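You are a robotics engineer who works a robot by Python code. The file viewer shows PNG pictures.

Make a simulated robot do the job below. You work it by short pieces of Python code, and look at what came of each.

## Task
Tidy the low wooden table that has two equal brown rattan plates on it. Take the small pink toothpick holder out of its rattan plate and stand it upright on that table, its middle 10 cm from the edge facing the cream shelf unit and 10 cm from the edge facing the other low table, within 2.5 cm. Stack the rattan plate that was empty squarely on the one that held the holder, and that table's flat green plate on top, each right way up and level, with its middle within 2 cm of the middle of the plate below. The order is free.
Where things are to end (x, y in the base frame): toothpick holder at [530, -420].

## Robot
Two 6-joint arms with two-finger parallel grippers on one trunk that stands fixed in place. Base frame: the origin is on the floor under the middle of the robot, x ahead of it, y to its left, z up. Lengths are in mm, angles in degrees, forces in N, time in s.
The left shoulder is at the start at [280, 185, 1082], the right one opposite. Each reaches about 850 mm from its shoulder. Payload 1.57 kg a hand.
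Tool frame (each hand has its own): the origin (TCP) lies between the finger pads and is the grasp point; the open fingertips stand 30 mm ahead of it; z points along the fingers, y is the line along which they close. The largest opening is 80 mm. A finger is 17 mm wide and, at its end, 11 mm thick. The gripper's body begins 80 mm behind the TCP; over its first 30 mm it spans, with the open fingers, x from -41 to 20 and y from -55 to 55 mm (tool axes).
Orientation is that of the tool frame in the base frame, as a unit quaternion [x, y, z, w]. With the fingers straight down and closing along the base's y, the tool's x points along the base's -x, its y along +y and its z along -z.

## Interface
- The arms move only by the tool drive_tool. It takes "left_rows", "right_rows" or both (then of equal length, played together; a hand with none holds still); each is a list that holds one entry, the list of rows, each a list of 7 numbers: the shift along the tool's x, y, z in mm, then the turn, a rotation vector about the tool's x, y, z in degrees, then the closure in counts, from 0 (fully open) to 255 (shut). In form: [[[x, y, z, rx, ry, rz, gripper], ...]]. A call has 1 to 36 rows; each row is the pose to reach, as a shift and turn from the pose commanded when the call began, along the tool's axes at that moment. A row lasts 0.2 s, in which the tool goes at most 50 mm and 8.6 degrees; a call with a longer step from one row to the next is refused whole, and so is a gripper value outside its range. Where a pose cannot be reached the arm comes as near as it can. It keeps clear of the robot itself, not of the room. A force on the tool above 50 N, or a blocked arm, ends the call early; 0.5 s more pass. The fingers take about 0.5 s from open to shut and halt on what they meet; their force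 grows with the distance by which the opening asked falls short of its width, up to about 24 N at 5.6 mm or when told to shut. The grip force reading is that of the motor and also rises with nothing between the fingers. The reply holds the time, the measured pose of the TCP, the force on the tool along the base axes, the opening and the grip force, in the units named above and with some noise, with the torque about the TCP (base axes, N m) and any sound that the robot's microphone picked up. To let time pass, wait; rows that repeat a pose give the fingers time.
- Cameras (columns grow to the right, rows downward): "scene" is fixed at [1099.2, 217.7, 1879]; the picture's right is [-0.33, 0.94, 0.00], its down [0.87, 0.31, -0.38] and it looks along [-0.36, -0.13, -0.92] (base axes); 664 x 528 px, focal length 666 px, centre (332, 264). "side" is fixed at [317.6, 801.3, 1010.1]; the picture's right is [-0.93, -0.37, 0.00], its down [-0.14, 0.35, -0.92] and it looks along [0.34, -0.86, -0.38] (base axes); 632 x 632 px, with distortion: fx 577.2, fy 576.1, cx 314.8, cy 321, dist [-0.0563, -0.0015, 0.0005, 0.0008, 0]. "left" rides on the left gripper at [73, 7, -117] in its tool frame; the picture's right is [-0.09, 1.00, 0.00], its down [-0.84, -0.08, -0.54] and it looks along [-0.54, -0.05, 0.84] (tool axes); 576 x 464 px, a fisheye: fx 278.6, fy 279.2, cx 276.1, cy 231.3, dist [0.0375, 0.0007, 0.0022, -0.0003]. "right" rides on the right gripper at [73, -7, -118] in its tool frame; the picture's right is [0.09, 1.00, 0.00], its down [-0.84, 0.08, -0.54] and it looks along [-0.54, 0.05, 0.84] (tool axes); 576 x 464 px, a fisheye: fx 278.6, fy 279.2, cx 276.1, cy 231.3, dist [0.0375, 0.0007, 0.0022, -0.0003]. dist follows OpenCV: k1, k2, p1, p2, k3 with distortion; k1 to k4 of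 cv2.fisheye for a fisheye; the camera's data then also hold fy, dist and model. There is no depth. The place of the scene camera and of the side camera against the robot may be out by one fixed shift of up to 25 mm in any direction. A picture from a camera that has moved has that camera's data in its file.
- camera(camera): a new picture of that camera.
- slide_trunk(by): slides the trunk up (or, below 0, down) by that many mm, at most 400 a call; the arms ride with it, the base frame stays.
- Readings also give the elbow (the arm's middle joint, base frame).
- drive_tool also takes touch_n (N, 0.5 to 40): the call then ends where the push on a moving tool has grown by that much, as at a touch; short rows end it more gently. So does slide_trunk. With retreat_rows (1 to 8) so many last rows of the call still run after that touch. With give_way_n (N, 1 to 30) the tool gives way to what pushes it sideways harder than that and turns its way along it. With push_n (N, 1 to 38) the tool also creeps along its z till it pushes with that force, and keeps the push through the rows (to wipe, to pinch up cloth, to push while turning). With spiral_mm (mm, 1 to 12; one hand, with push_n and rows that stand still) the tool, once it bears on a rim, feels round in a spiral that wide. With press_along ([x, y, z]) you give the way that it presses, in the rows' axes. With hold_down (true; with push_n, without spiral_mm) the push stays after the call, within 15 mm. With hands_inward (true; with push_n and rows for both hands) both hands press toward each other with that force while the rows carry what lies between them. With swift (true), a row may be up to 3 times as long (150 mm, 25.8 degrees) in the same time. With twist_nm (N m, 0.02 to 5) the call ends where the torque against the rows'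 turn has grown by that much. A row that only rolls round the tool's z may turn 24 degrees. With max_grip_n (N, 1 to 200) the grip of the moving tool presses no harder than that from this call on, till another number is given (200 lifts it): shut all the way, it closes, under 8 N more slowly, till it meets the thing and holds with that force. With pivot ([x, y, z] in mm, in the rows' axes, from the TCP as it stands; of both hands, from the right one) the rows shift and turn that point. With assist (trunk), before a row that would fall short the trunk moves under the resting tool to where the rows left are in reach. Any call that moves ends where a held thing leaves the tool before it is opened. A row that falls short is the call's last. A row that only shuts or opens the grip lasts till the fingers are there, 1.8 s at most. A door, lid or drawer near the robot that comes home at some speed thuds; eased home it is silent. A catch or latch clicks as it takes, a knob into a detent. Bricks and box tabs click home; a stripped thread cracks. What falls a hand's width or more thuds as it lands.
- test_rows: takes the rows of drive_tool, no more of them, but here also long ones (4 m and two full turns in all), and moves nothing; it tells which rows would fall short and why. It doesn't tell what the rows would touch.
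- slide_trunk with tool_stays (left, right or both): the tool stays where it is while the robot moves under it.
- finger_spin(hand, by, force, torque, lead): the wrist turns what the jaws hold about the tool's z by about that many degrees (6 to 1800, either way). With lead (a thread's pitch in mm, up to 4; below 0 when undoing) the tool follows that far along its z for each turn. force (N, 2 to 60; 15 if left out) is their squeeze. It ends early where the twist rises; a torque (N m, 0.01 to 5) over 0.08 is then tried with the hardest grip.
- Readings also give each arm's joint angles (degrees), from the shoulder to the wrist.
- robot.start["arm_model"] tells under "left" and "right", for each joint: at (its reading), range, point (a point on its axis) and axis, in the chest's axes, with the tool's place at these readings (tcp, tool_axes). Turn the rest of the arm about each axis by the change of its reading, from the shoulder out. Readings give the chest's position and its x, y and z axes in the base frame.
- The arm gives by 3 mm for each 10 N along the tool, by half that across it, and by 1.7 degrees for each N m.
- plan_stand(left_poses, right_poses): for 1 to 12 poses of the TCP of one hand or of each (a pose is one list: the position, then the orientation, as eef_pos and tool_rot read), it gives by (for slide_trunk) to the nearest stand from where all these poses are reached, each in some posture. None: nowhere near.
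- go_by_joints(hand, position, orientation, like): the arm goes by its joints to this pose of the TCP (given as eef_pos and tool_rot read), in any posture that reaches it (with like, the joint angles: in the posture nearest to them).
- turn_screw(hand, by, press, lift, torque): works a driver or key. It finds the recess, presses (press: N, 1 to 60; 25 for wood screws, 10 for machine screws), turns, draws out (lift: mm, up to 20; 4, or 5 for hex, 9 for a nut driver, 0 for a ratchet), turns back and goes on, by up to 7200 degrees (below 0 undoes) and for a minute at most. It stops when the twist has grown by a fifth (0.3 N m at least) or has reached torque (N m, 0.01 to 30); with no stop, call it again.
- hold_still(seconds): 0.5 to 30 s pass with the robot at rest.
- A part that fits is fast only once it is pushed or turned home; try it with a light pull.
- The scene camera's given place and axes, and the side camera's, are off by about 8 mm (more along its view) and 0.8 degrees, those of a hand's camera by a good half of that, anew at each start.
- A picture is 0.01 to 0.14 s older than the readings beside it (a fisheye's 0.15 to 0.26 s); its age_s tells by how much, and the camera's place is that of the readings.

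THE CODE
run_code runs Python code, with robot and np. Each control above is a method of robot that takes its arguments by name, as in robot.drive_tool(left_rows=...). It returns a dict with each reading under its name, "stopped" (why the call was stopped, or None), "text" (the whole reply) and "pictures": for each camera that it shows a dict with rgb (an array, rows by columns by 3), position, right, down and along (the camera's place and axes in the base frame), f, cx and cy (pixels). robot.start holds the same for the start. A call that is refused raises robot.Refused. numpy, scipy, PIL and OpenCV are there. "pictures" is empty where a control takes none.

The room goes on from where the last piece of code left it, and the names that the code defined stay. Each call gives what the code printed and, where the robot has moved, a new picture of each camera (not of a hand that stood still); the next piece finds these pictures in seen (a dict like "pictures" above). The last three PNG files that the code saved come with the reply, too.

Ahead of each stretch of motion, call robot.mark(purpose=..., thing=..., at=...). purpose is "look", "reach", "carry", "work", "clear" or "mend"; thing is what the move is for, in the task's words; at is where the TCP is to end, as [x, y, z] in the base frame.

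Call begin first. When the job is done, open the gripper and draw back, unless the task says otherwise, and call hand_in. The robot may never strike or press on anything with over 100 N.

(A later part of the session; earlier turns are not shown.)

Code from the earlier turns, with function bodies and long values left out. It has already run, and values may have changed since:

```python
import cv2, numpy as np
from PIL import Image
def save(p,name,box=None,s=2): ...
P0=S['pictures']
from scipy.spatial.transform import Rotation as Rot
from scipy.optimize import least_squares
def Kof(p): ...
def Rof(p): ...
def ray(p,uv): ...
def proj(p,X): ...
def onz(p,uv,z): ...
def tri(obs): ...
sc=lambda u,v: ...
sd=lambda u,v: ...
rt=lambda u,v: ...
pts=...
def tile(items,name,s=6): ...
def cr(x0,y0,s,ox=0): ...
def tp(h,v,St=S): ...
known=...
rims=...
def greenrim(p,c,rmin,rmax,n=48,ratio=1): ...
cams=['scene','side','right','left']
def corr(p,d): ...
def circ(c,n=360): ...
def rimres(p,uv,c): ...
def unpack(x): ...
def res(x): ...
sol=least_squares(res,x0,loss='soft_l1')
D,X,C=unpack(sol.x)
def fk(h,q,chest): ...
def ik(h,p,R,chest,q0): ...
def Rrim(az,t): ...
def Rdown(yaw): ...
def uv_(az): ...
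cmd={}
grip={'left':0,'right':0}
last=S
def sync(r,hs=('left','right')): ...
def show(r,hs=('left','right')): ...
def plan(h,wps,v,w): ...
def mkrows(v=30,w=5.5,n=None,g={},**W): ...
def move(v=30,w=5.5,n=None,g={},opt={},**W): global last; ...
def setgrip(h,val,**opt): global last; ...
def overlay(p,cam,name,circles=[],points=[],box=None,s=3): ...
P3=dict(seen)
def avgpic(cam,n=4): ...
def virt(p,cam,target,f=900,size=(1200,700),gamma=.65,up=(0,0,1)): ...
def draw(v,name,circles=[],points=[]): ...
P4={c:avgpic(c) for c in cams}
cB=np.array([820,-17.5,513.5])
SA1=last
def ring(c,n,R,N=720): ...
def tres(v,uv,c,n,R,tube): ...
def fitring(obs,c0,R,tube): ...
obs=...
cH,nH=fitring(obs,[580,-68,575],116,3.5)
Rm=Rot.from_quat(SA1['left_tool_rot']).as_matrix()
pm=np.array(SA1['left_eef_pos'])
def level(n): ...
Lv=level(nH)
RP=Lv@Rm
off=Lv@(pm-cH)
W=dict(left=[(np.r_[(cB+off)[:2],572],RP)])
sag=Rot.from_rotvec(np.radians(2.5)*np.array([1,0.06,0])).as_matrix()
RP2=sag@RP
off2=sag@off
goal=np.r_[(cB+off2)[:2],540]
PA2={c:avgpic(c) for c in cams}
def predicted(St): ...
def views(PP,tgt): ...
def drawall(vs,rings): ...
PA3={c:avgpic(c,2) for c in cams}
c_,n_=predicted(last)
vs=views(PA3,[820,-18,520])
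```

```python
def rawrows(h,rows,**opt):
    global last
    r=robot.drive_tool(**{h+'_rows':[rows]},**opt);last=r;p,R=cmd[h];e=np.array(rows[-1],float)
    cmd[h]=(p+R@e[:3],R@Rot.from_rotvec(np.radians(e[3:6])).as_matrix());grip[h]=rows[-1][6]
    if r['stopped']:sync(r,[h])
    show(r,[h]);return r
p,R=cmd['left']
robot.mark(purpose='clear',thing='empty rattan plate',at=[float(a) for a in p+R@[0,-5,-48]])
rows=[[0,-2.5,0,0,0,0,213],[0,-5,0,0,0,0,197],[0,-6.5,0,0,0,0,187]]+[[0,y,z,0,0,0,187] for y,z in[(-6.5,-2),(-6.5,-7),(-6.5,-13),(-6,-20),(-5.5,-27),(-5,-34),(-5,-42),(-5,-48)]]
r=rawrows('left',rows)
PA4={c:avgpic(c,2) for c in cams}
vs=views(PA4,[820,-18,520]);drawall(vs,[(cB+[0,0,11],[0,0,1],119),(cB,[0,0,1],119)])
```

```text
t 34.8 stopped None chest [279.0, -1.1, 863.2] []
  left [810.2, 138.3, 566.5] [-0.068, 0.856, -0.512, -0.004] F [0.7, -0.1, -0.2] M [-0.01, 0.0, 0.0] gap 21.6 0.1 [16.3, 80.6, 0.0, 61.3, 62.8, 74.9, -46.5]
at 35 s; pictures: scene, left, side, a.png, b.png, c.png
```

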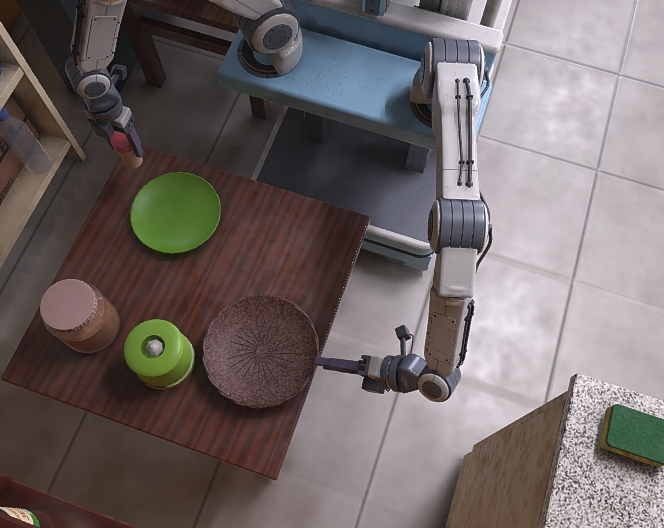

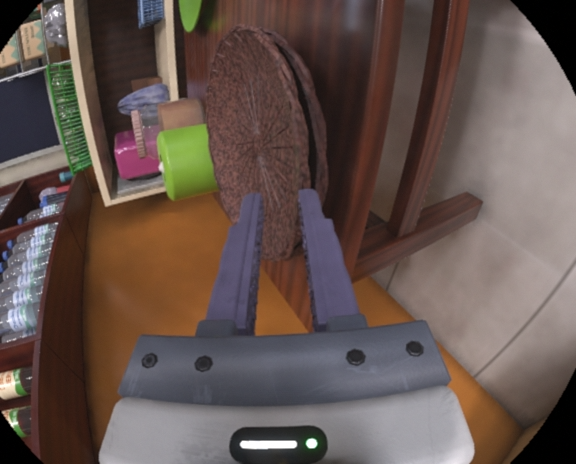

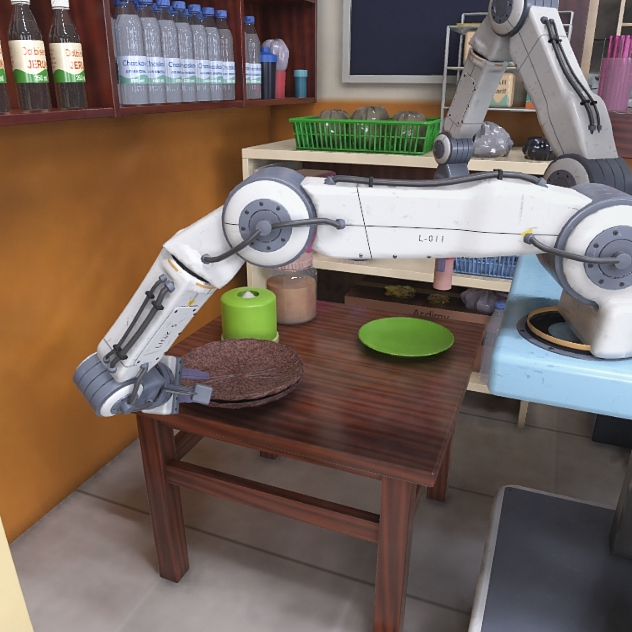

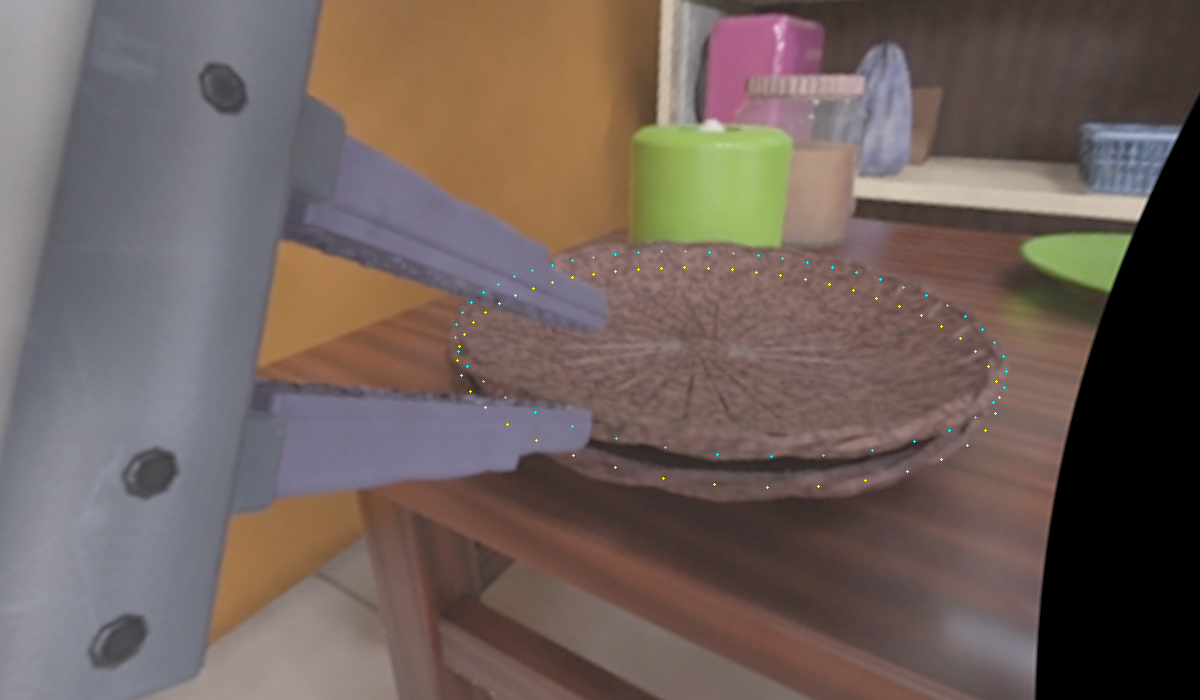

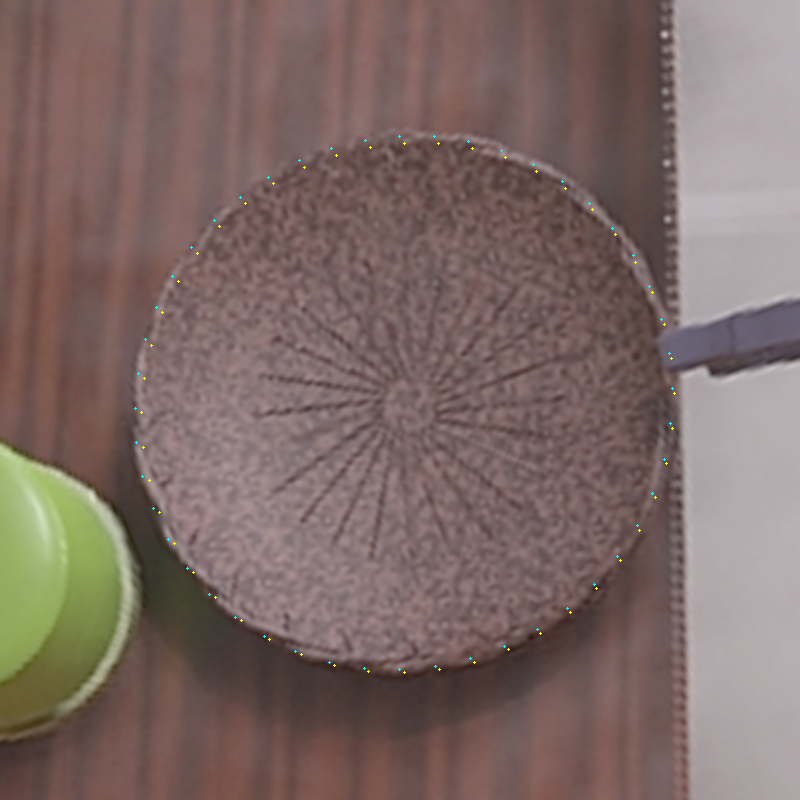

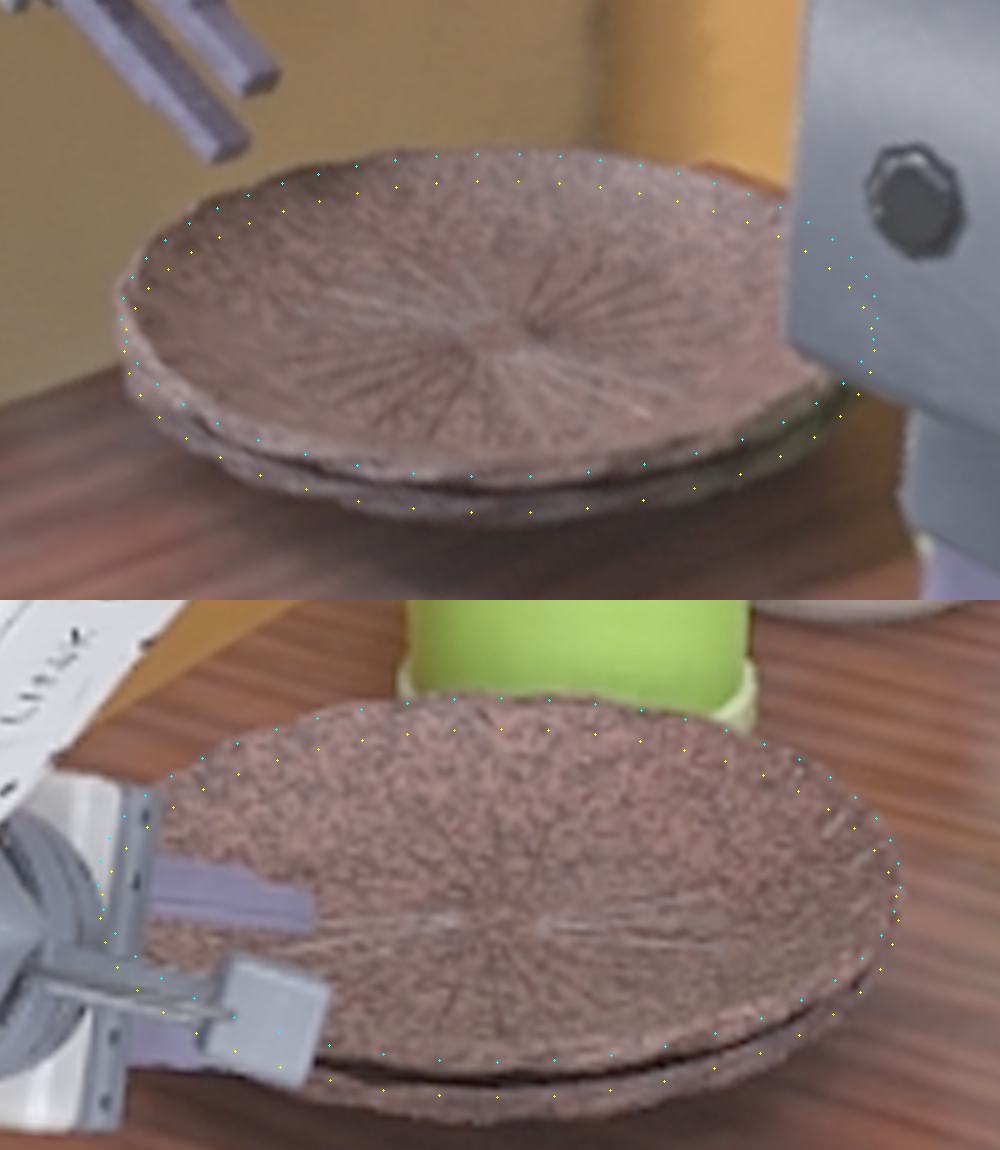

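```python
azG=92;cG=np.array([581,-319,503.5]);RG=Rrim(azG,25);rimG=cG+102.5*uv_(azG)
W=dict(left=[([745,118,586],Rrim(94,27)),([625,-20,568],RG),(rimG+68*uv_(azG)+[0,0,20],RG)])
t=robot.test_rows(**mkrows(v=26,g={'left':200},**W))['text'];print(t)
print(ik('left',rimG,RG,np.array(last['chest position']),last['left_joint angles']))
if 'every row' in t:
    robot.mark(purpose='reach',thing='flat green plate',at=[float(a) for a in rimG])
    r=move(v=26,g={'left':200},**W)
    avgpic('left',2)
    PG0={c:avgpic(c) for c in cams};SG0=last
    v=virt(PG0['left'],'left',cG+[0,40,-10],f=1000);draw(v,'a.png',[[*cG,102.5]],[rimG,X['c_nr']]);draw(v,'b.png')
```

```text
every row is in reach
(array([-34.03,  78.99,   0.  , 103.62, 126.98,  66.56, -92.3 ]), np.float64(2.837113978621168e-13))
t 39.2 stopped None chest [279.0, -1.2, 863.2] []
  left [574.2, -145.9, 524.3] [-0.013, 0.842, -0.539, 0.009] F [0.2, 0.5, 0.4] M [0.01, 0.01, -0.02] gap 18.1 0.0 [-23.9, 75.1, 0.0, 114.2, 119.2, 69.5, -99.0]
at 39 s; pictures: scene, left, side, a.png, b.png
```

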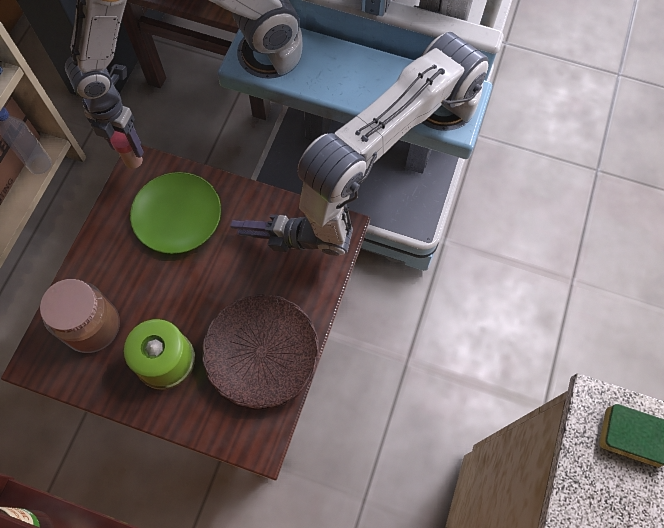

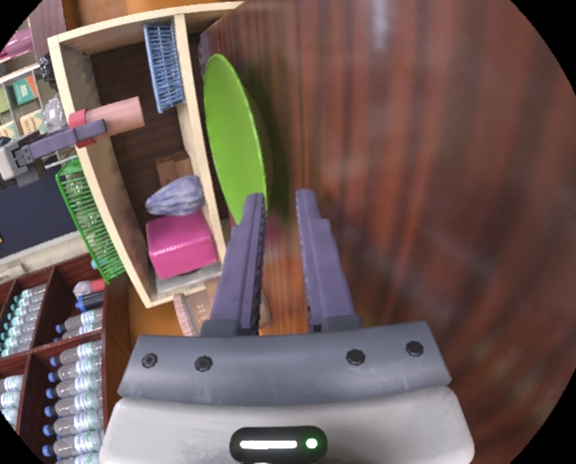

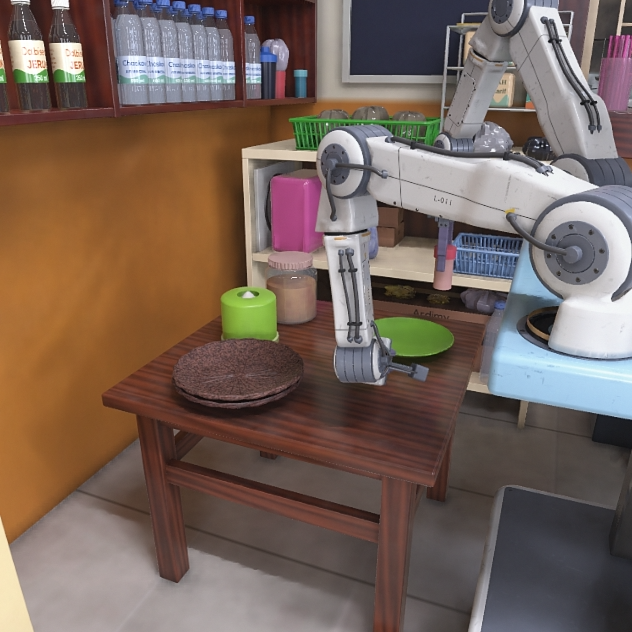

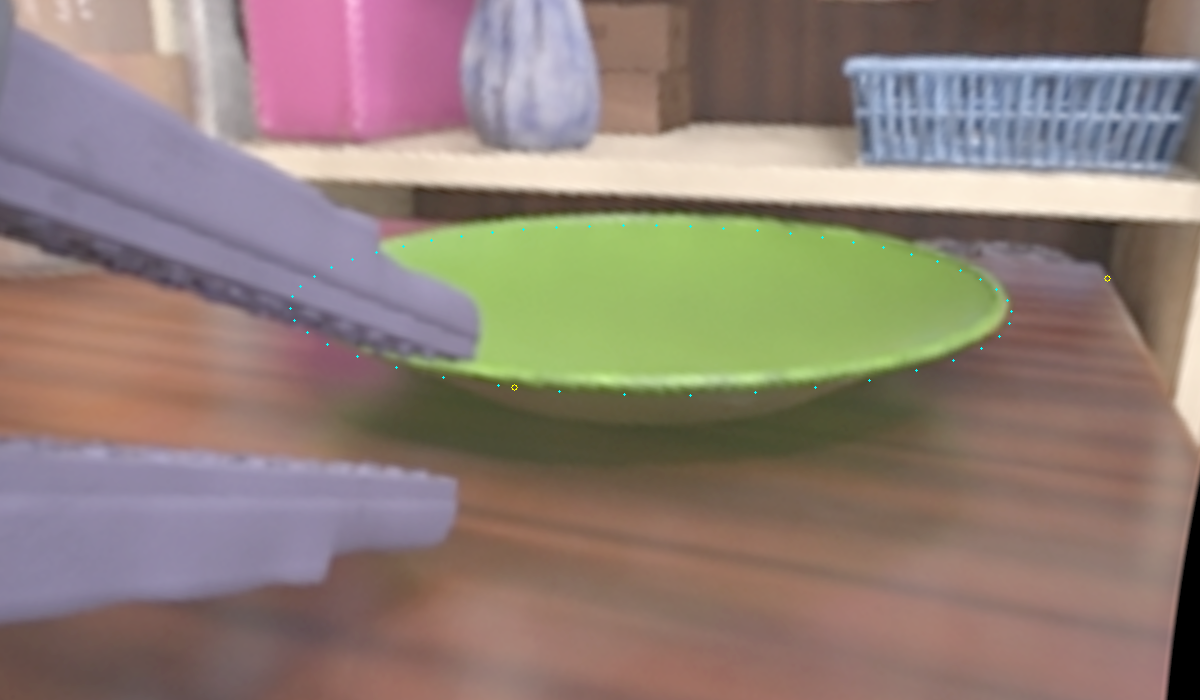

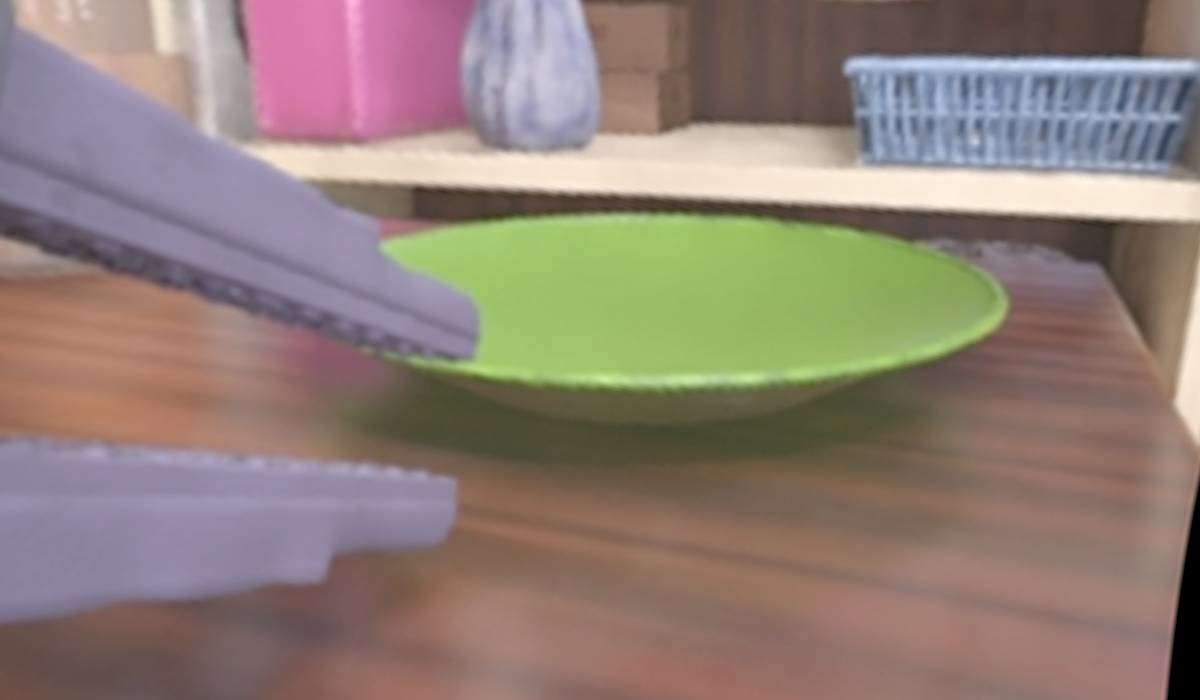

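```python
vG=v
vs=views(PG0,[820,-18,520]);drawall(vs,[(cB+[0,0,11],[0,0,1],119),(cB,[0,0,1],119)])
def toraw(v,p,cam,uv): 
    q=corr(p,D[cam]);return proj(q,q['position']+100*ray(v,uv))
ex_G=[(PG0['left'],'left',toraw(vG,PG0['left'],'left',[(400,237),(480,222),(560,215),(640,212),(720,214),(800,221),(880,234),(950,254),(995,278),(1009,302),(990,333),(930,361),(850,379),(760,389),(680,392),(600,391),(520,385),(440,372)]))]
gr=greenrim(P4['right'],(360,185),55,100);gr=gr[(gr[:,0]>375)|(gr[:,1]<140)];ex_G.append((P4['right'],'right',gr))
for c,uv in rims['G'].items(): ex_G.append((P0[c],c,uv))
v3=virt(P3['left'],'left',[540,20,500],f=1100)
ex_pts=[(PG0['left'],'left','c_nr',toraw(vG,PG0['left'],'left',[(1101,263)])[0]),(P3['left'],'left','c_nr',toraw(v3,P3['left'],'left',[(1092,158)])[0]),
(P3['right'],'right','c_nr',cr(170,20,3)(73,73)),(P3['left'],'left','c_nl',np.array([293.,32])),(P4['left'],'left','c_nl',np.array([352.,19.5]))]
ex_G.append((P3['left'],'left',toraw(v3,P3['left'],'left',[(604,145),(640,128),(720,121),(800,120),(880,124),(950,134),(993,154),(950,176),(880,184)])))
def res2(x):
    D,X,C=unpack(x);Q={c:corr(P0[c],D[c]) for c in cams};r=[]
    for c in cams: r+=list(D[c]/(np.array([14,14,16,.6,.6,.6]) if c in('scene','side') else np.array([3,3,3,.4,.4,.4])))
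    for c,Xk,uv in known:r+=list(proj(Q[c],Xk)[0]-uv)
    for k,o in pts.items():
        for c,uv in o.items():r+=list((proj(Q[c],X[k])[0]-uv)/(2 if k=='tissuetip' else .8))
    for k in 'AB':
        for c,uv in rims[k].items():r+=list(tres(Q[c],uv,C[k][:3],[0,0,1],C[k][3],4)/2.5)
    for p,c,uv in ex_G:r+=list(tres(corr(p,D[c]),uv,C['G'][:3],[0,0,1],C['G'][3],1.5)/(1.5 if c in('scene','side') else .8))
    for p,c,k,uv in ex_pts:r+=list((proj(corr(p,D[c]),X[k])[0]-uv)/(1 if k=='c_nr' else 3))
    return np.array(r)
sol2=least_squares(res2,sol.x,loss='soft_l1',max_nfev=25,x_scale='jac');D2,X2,C2=unpack(sol2.x);print(D2,{k:np.array(a) for k,a in X2.items()},C2,res2(sol2.x)[-10:],sep='\n')
ql=corr(PG0['left'],D2['left']);und=toraw(vG,PG0['left'],'left',[(450,381),(490,398),(540,412),(600,421),(650,423),(710,421),(770,412),(820,398),(860,380)])
for z in(476,478,480,483,486,490,495,500): print(z,np.linalg.norm(onz(ql,und,z)[:,:2]-C2['G'][:2],axis=1))
```

```text
{'scene': array([-0.78, 13.27,  3.91, -0.61,  0.89,  0.03]), 'side': array([-18.7 ,   2.09,  -2.47,  -0.09,  -0.23,  -0.32]), 'right': array([-0.54, -2.34, -0.58, -0.1 ,  0.42,  0.42]), 'left': array([-1.42, -0.67, -8.59, -0.19,  0.01, -0.34])}
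{'c_nr': array([ 431.3 , -514.73,  476.76]), 'c_nl': array([431.3 , 102.27, 476.76]), 'c_fl': array([1046.01,  102.27,  476.76]), 'c_fr': array([1046.01, -514.73,  476.76]), 'holdtop': array([819.48, -17.53, 584.18]), 'tissuetip': array([ 898.43, -203.18,  599.37])}
{'A': array([560.61, -26.37, 513.82, 114.86]), 'B': array([818.95, -16.42, 514.14, 114.08]), 'G': array([ 579.84, -317.98,  505.05,  100.99])}
[ 1.56 -1.28  1.07 -0.84  0.05  0.1  -6.65  0.94 -0.72  0.03]
476 [60.89 54.36 51.14 49.79 49.17 49.98 51.94 56.4  64.65]
478 [61.67 57.05 55.28 54.75 54.31 54.78 55.69 58.48 64.65]
480 [63.01 60.13 59.61 59.75 59.45 59.64 59.68 61.02 65.21]
483 [65.97 65.38 66.37 67.3  67.16 67.02 66.05 65.57 67.09]
486 [69.94 71.23 73.38 74.88 74.87 74.49 72.76 70.86 70.11]
490 [76.52 79.74 82.99 85.04 85.15 84.55 82.09 78.81 75.68]
495 [86.35 91.17 95.32 97.8  98.   97.22 94.19 89.78 84.6 ]
500 [ 97.45 103.23 107.87 110.58 110.86 109.96 106.62 101.56  95.13]
at 39 s; pictures: a.png, b.png, c.png
```

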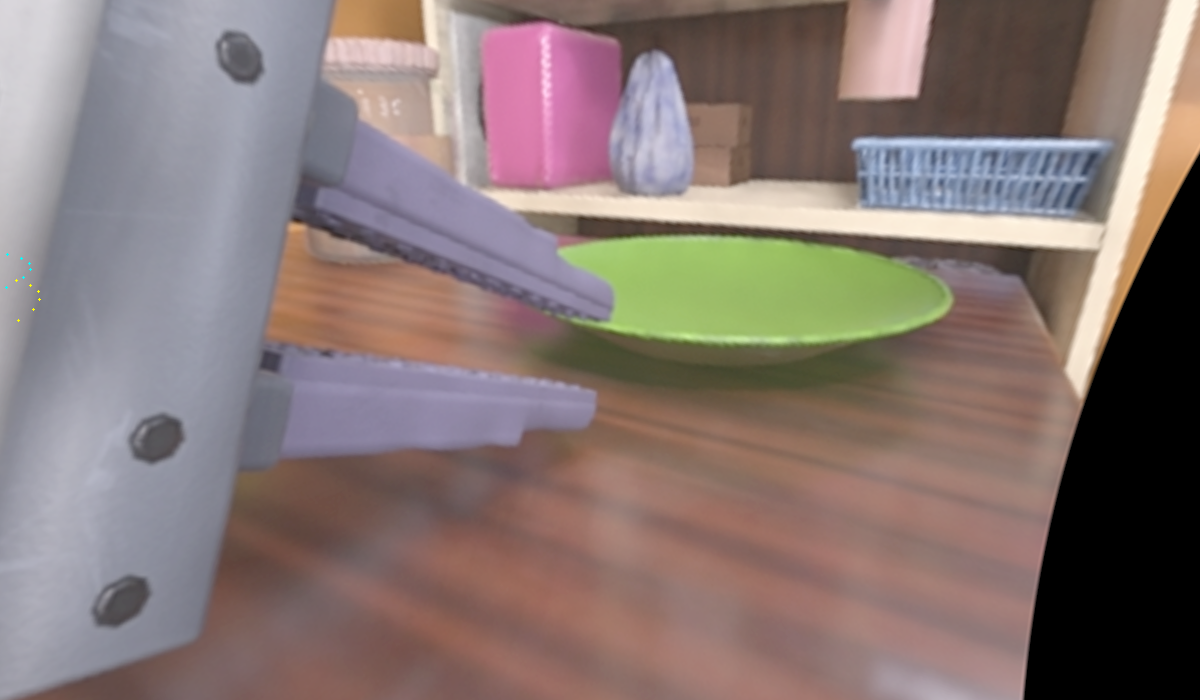

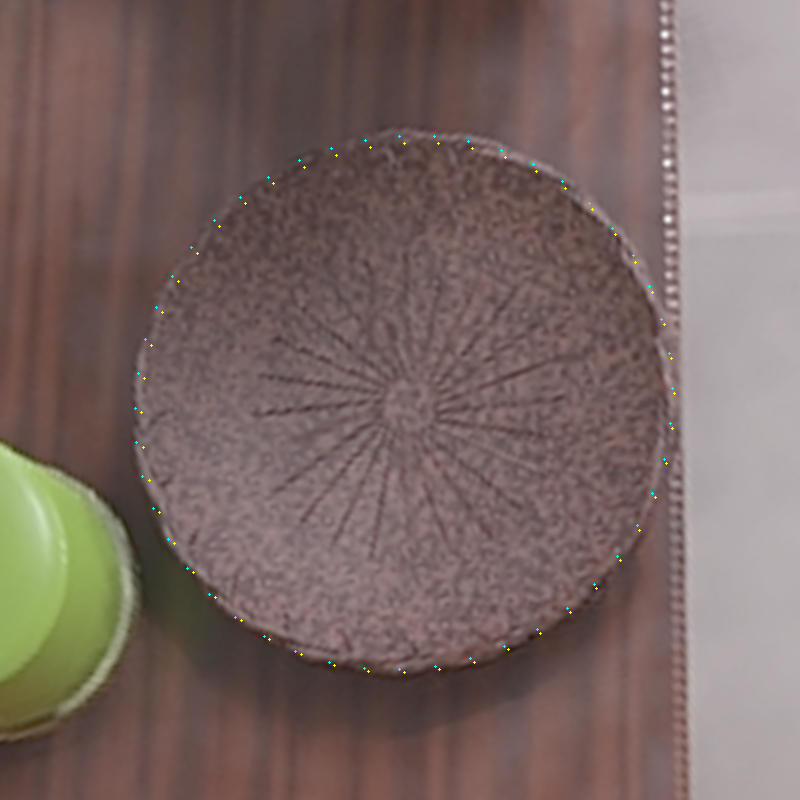

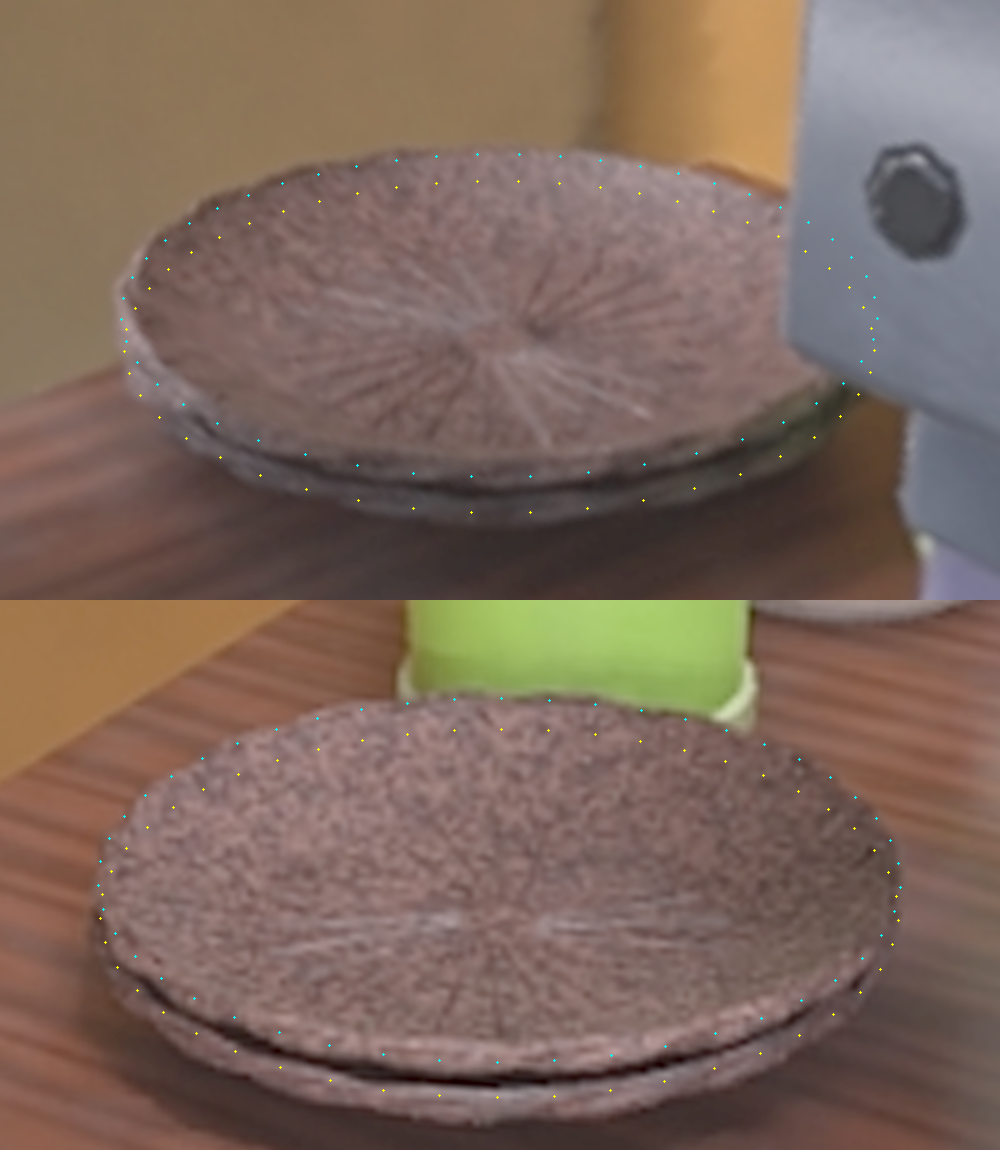

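```python
cG=np.array([580.5,-318.5,505.3]);RG=Rrim(azG,30);rimG=cG+102.5*uv_(azG)
gG=rimG-8*RG[:,2]-4.5*RG[:,1]
r=move(left=[(gG-27*RG[:,2],RG)],v=9)
avgpic('left',2);pl=avgpic('left');v=virt(pl,'left',rimG+[0,-20,-5],f=900)
draw(v,'a.png',[[*cG,102.5]],[rimG]+[tp('left',[0,s*9,30],last) for s in(-1,1)]);print(cmd['left'][0])
```

```text
t 40.6 stopped None chest [279.0, -1.2, 863.2] []
  left [573.8, -186.5, 529.2] [-0.013, 0.865, -0.502, 0.008] F [0.2, -0.3, -0.5] M [-0.02, 0.01, -0.02] gap 18.1 0.1 [-31.4, 71.5, 0.0, 112.6, 125.0, 62.6, -93.8]
[ 575.94 -188.02  526.7 ]
at 41 s; pictures: scene, left, side, a.png
```

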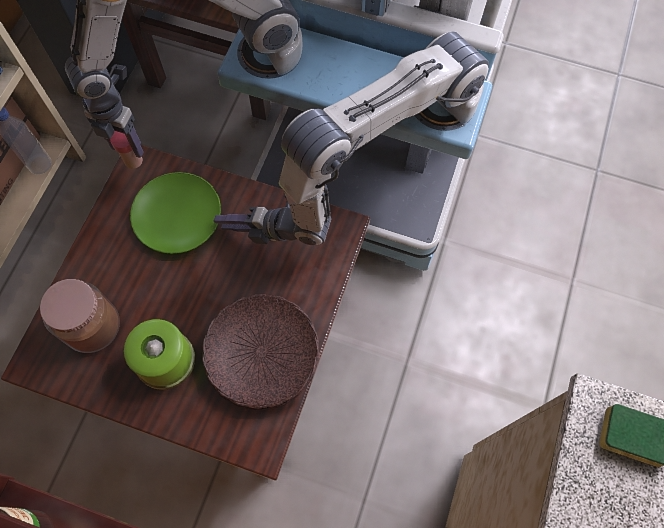

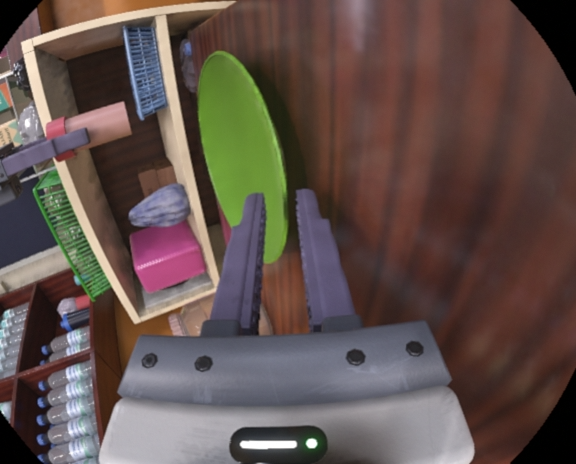

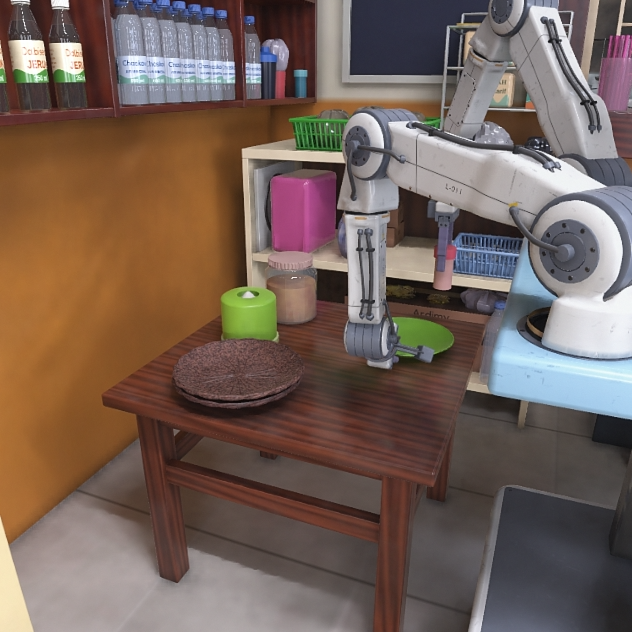

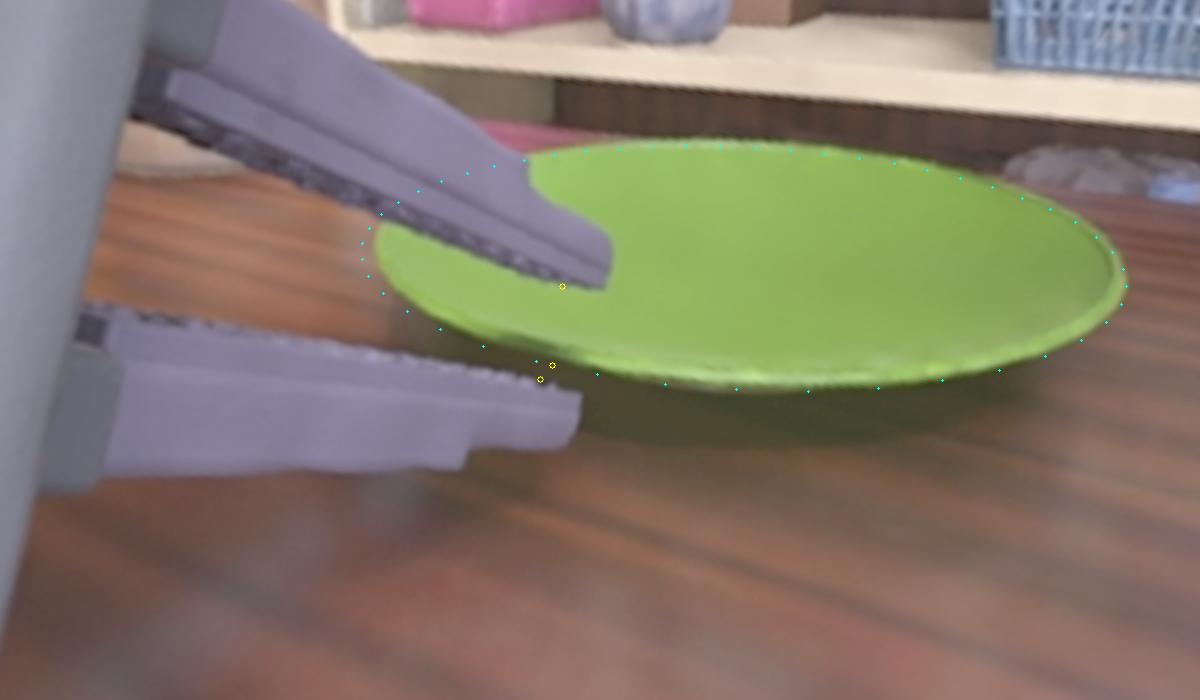

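```python
sync(last,['left'])
r=rawrows('left',[[x,0,z,0,0,0,200] for x,z in[(-1,3),(-2,8),(-2.5,13),(-2.5,18),(-2.5,22),(-2.5,25.5),(-2.5,28.5),(-2.5,31)]],touch_n=3)
avgpic('left',2);pl=avgpic('left');v=virt(pl,'left',rimG+[0,-20,-5],f=700)
draw(v,'a.png',[[*cG,102.5]],[rimG]+[tp('left',[0,s*9,30],last) for s in(-1,1)]);print(tp('left',[0,19,30],last))
```

```text
t 42.6 stopped None chest [279.0, -1.2, 863.1] []
  left [577.3, -213.6, 512.6] [-0.013, 0.865, -0.502, 0.008] F [-0.6, -0.6, 0.4] M [0.03, 0.01, 0.0] gap 18.1 0.0 [-34.7, 74.5, 0.0, 106.7, 127.1, 61.0, -91.0]
[ 577.83 -230.21  481.22]
at 43 s; pictures: scene, left, side, a.png
```

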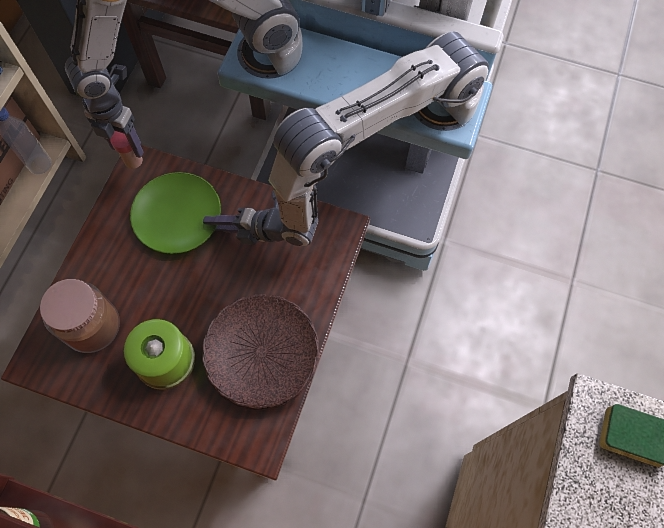

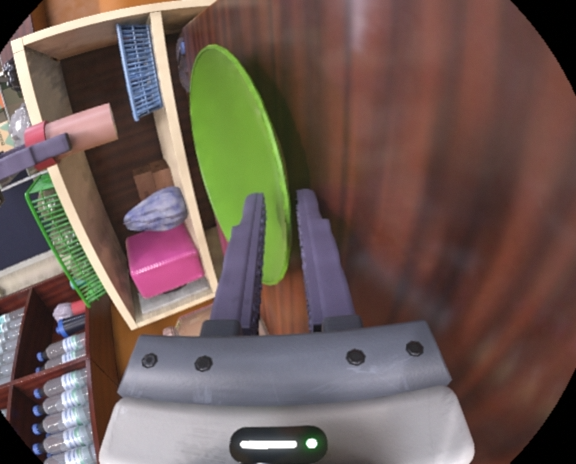

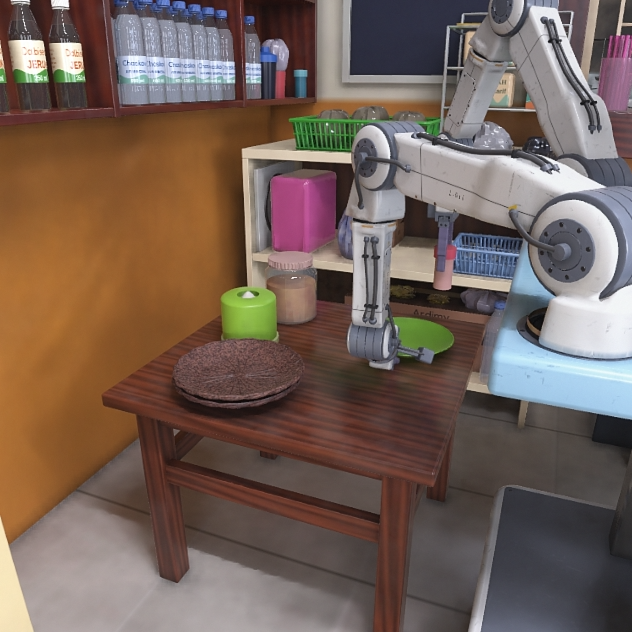

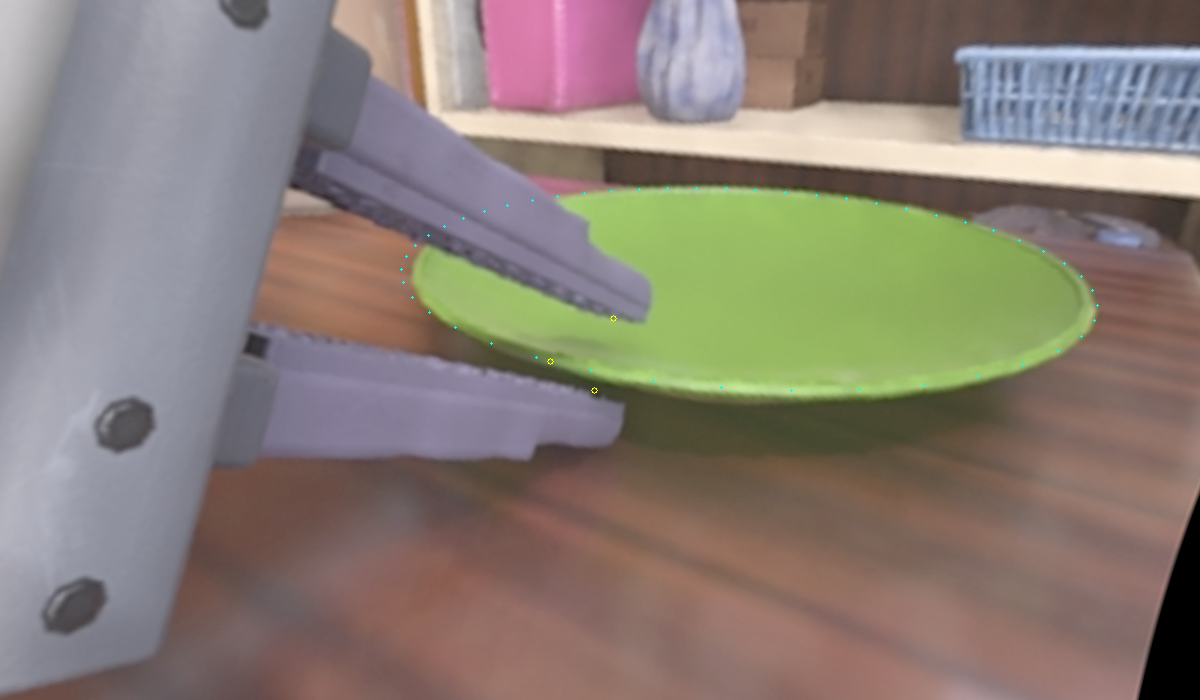

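```python
r=rawrows('left',[[0,0,0,0,0,0,216],[0,1.5,0.5,0,0,0,240],[0,3,1,0,0,0,255],[0,3,1,0,0,0,255]])
avgpic('left',2);pl=avgpic('left');v=virt(pl,'left',rimG+[0,-20,-5],f=700)
draw(v,'a.png',[[*cG,102.5]],[rimG])
```

```text
t 43.7 stopped None chest [278.9, -1.2, 863.3] []
  left [578.6, -212.8, 510.6] [-0.013, 0.864, -0.503, 0.008] F [0.6, -0.3, 2.9] M [-0.14, 0.01, -0.01] gap 2.0 23.8 [-34.6, 74.9, 0.0, 106.4, 127.0, 61.4, -91.2]
at 44 s; pictures: scene, left, side, a.png
```

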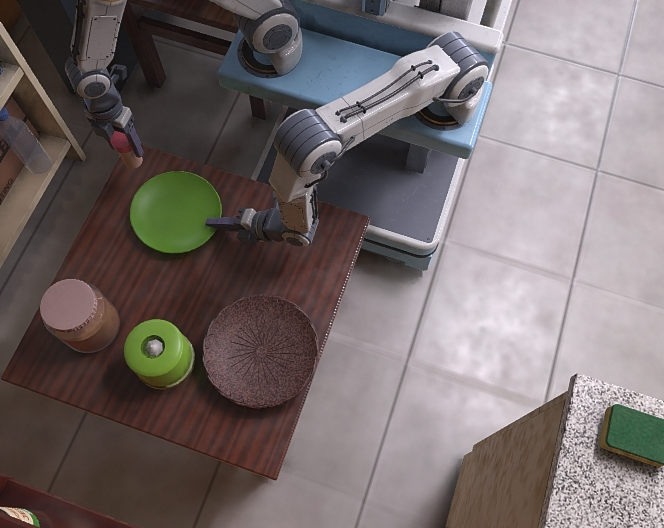

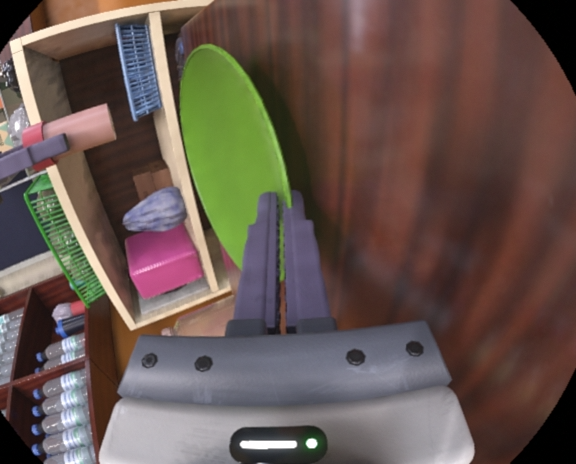

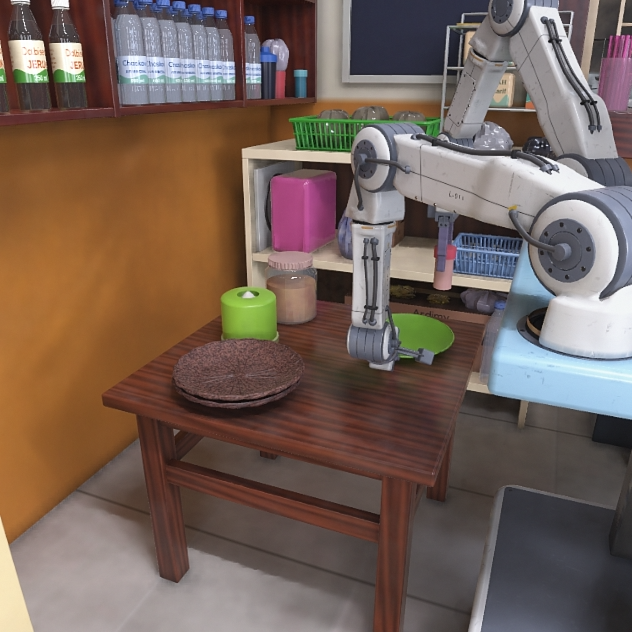

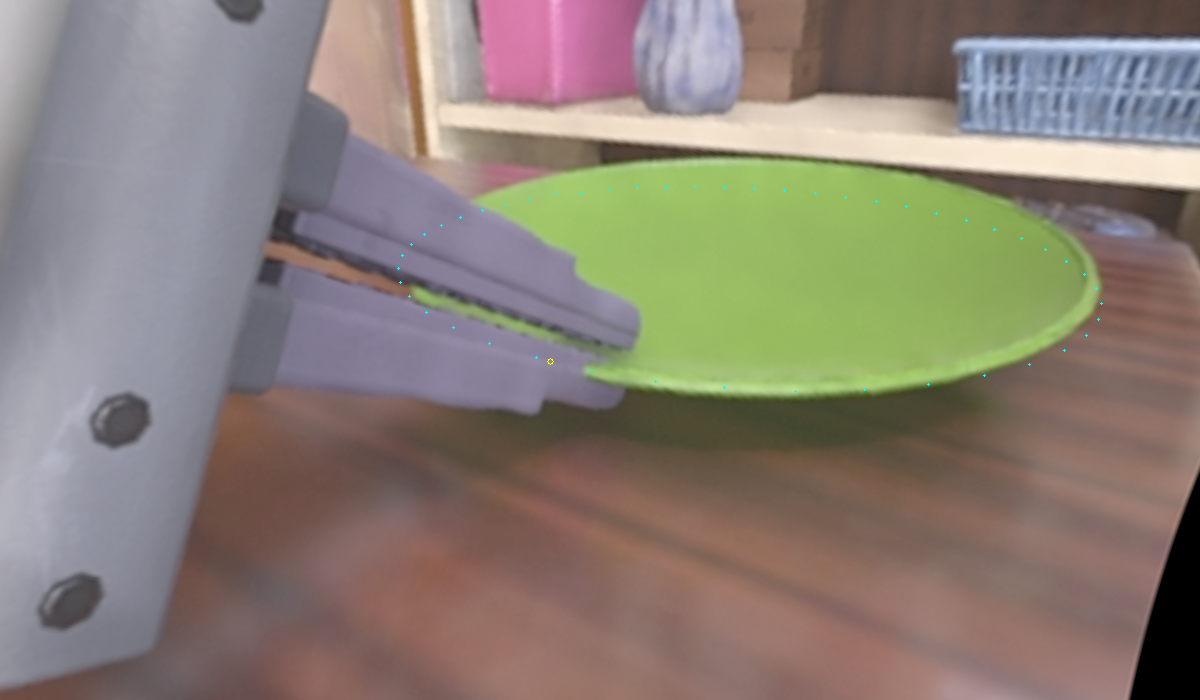

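```python
robot.mark(purpose='carry',thing='flat green plate',at=[815,88,548])
p=cmd['left'][0]
r=move(left=[(p+[1,10,28],RG),(p+[12,65,66],RG),(p+[45,140,88],RG)],v=15)
avgpic('left',2);PG1={c:avgpic(c) for c in cams};SG1=last
vs=views(PG1,cmd['left'][0]+[4,-105,-5]);drawall(vs,[(cmd['left'][0]+[2,-105,-5],[0,0,1],102.5)])
```

```text
t 46.8 stopped None chest [279.0, -1.2, 863.1] []
  left [624.4, -72.5, 597.3] [-0.014, 0.866, -0.5, 0.008] F [0.3, 0.1, -0.2] M [0.11, -0.02, 0.02] gap 2.0 24.1 [-10.5, 59.2, 0.0, 119.4, 101.5, 59.6, -88.3]
at 47 s; pictures: scene, left, side, a.png, b.png, c.png
```

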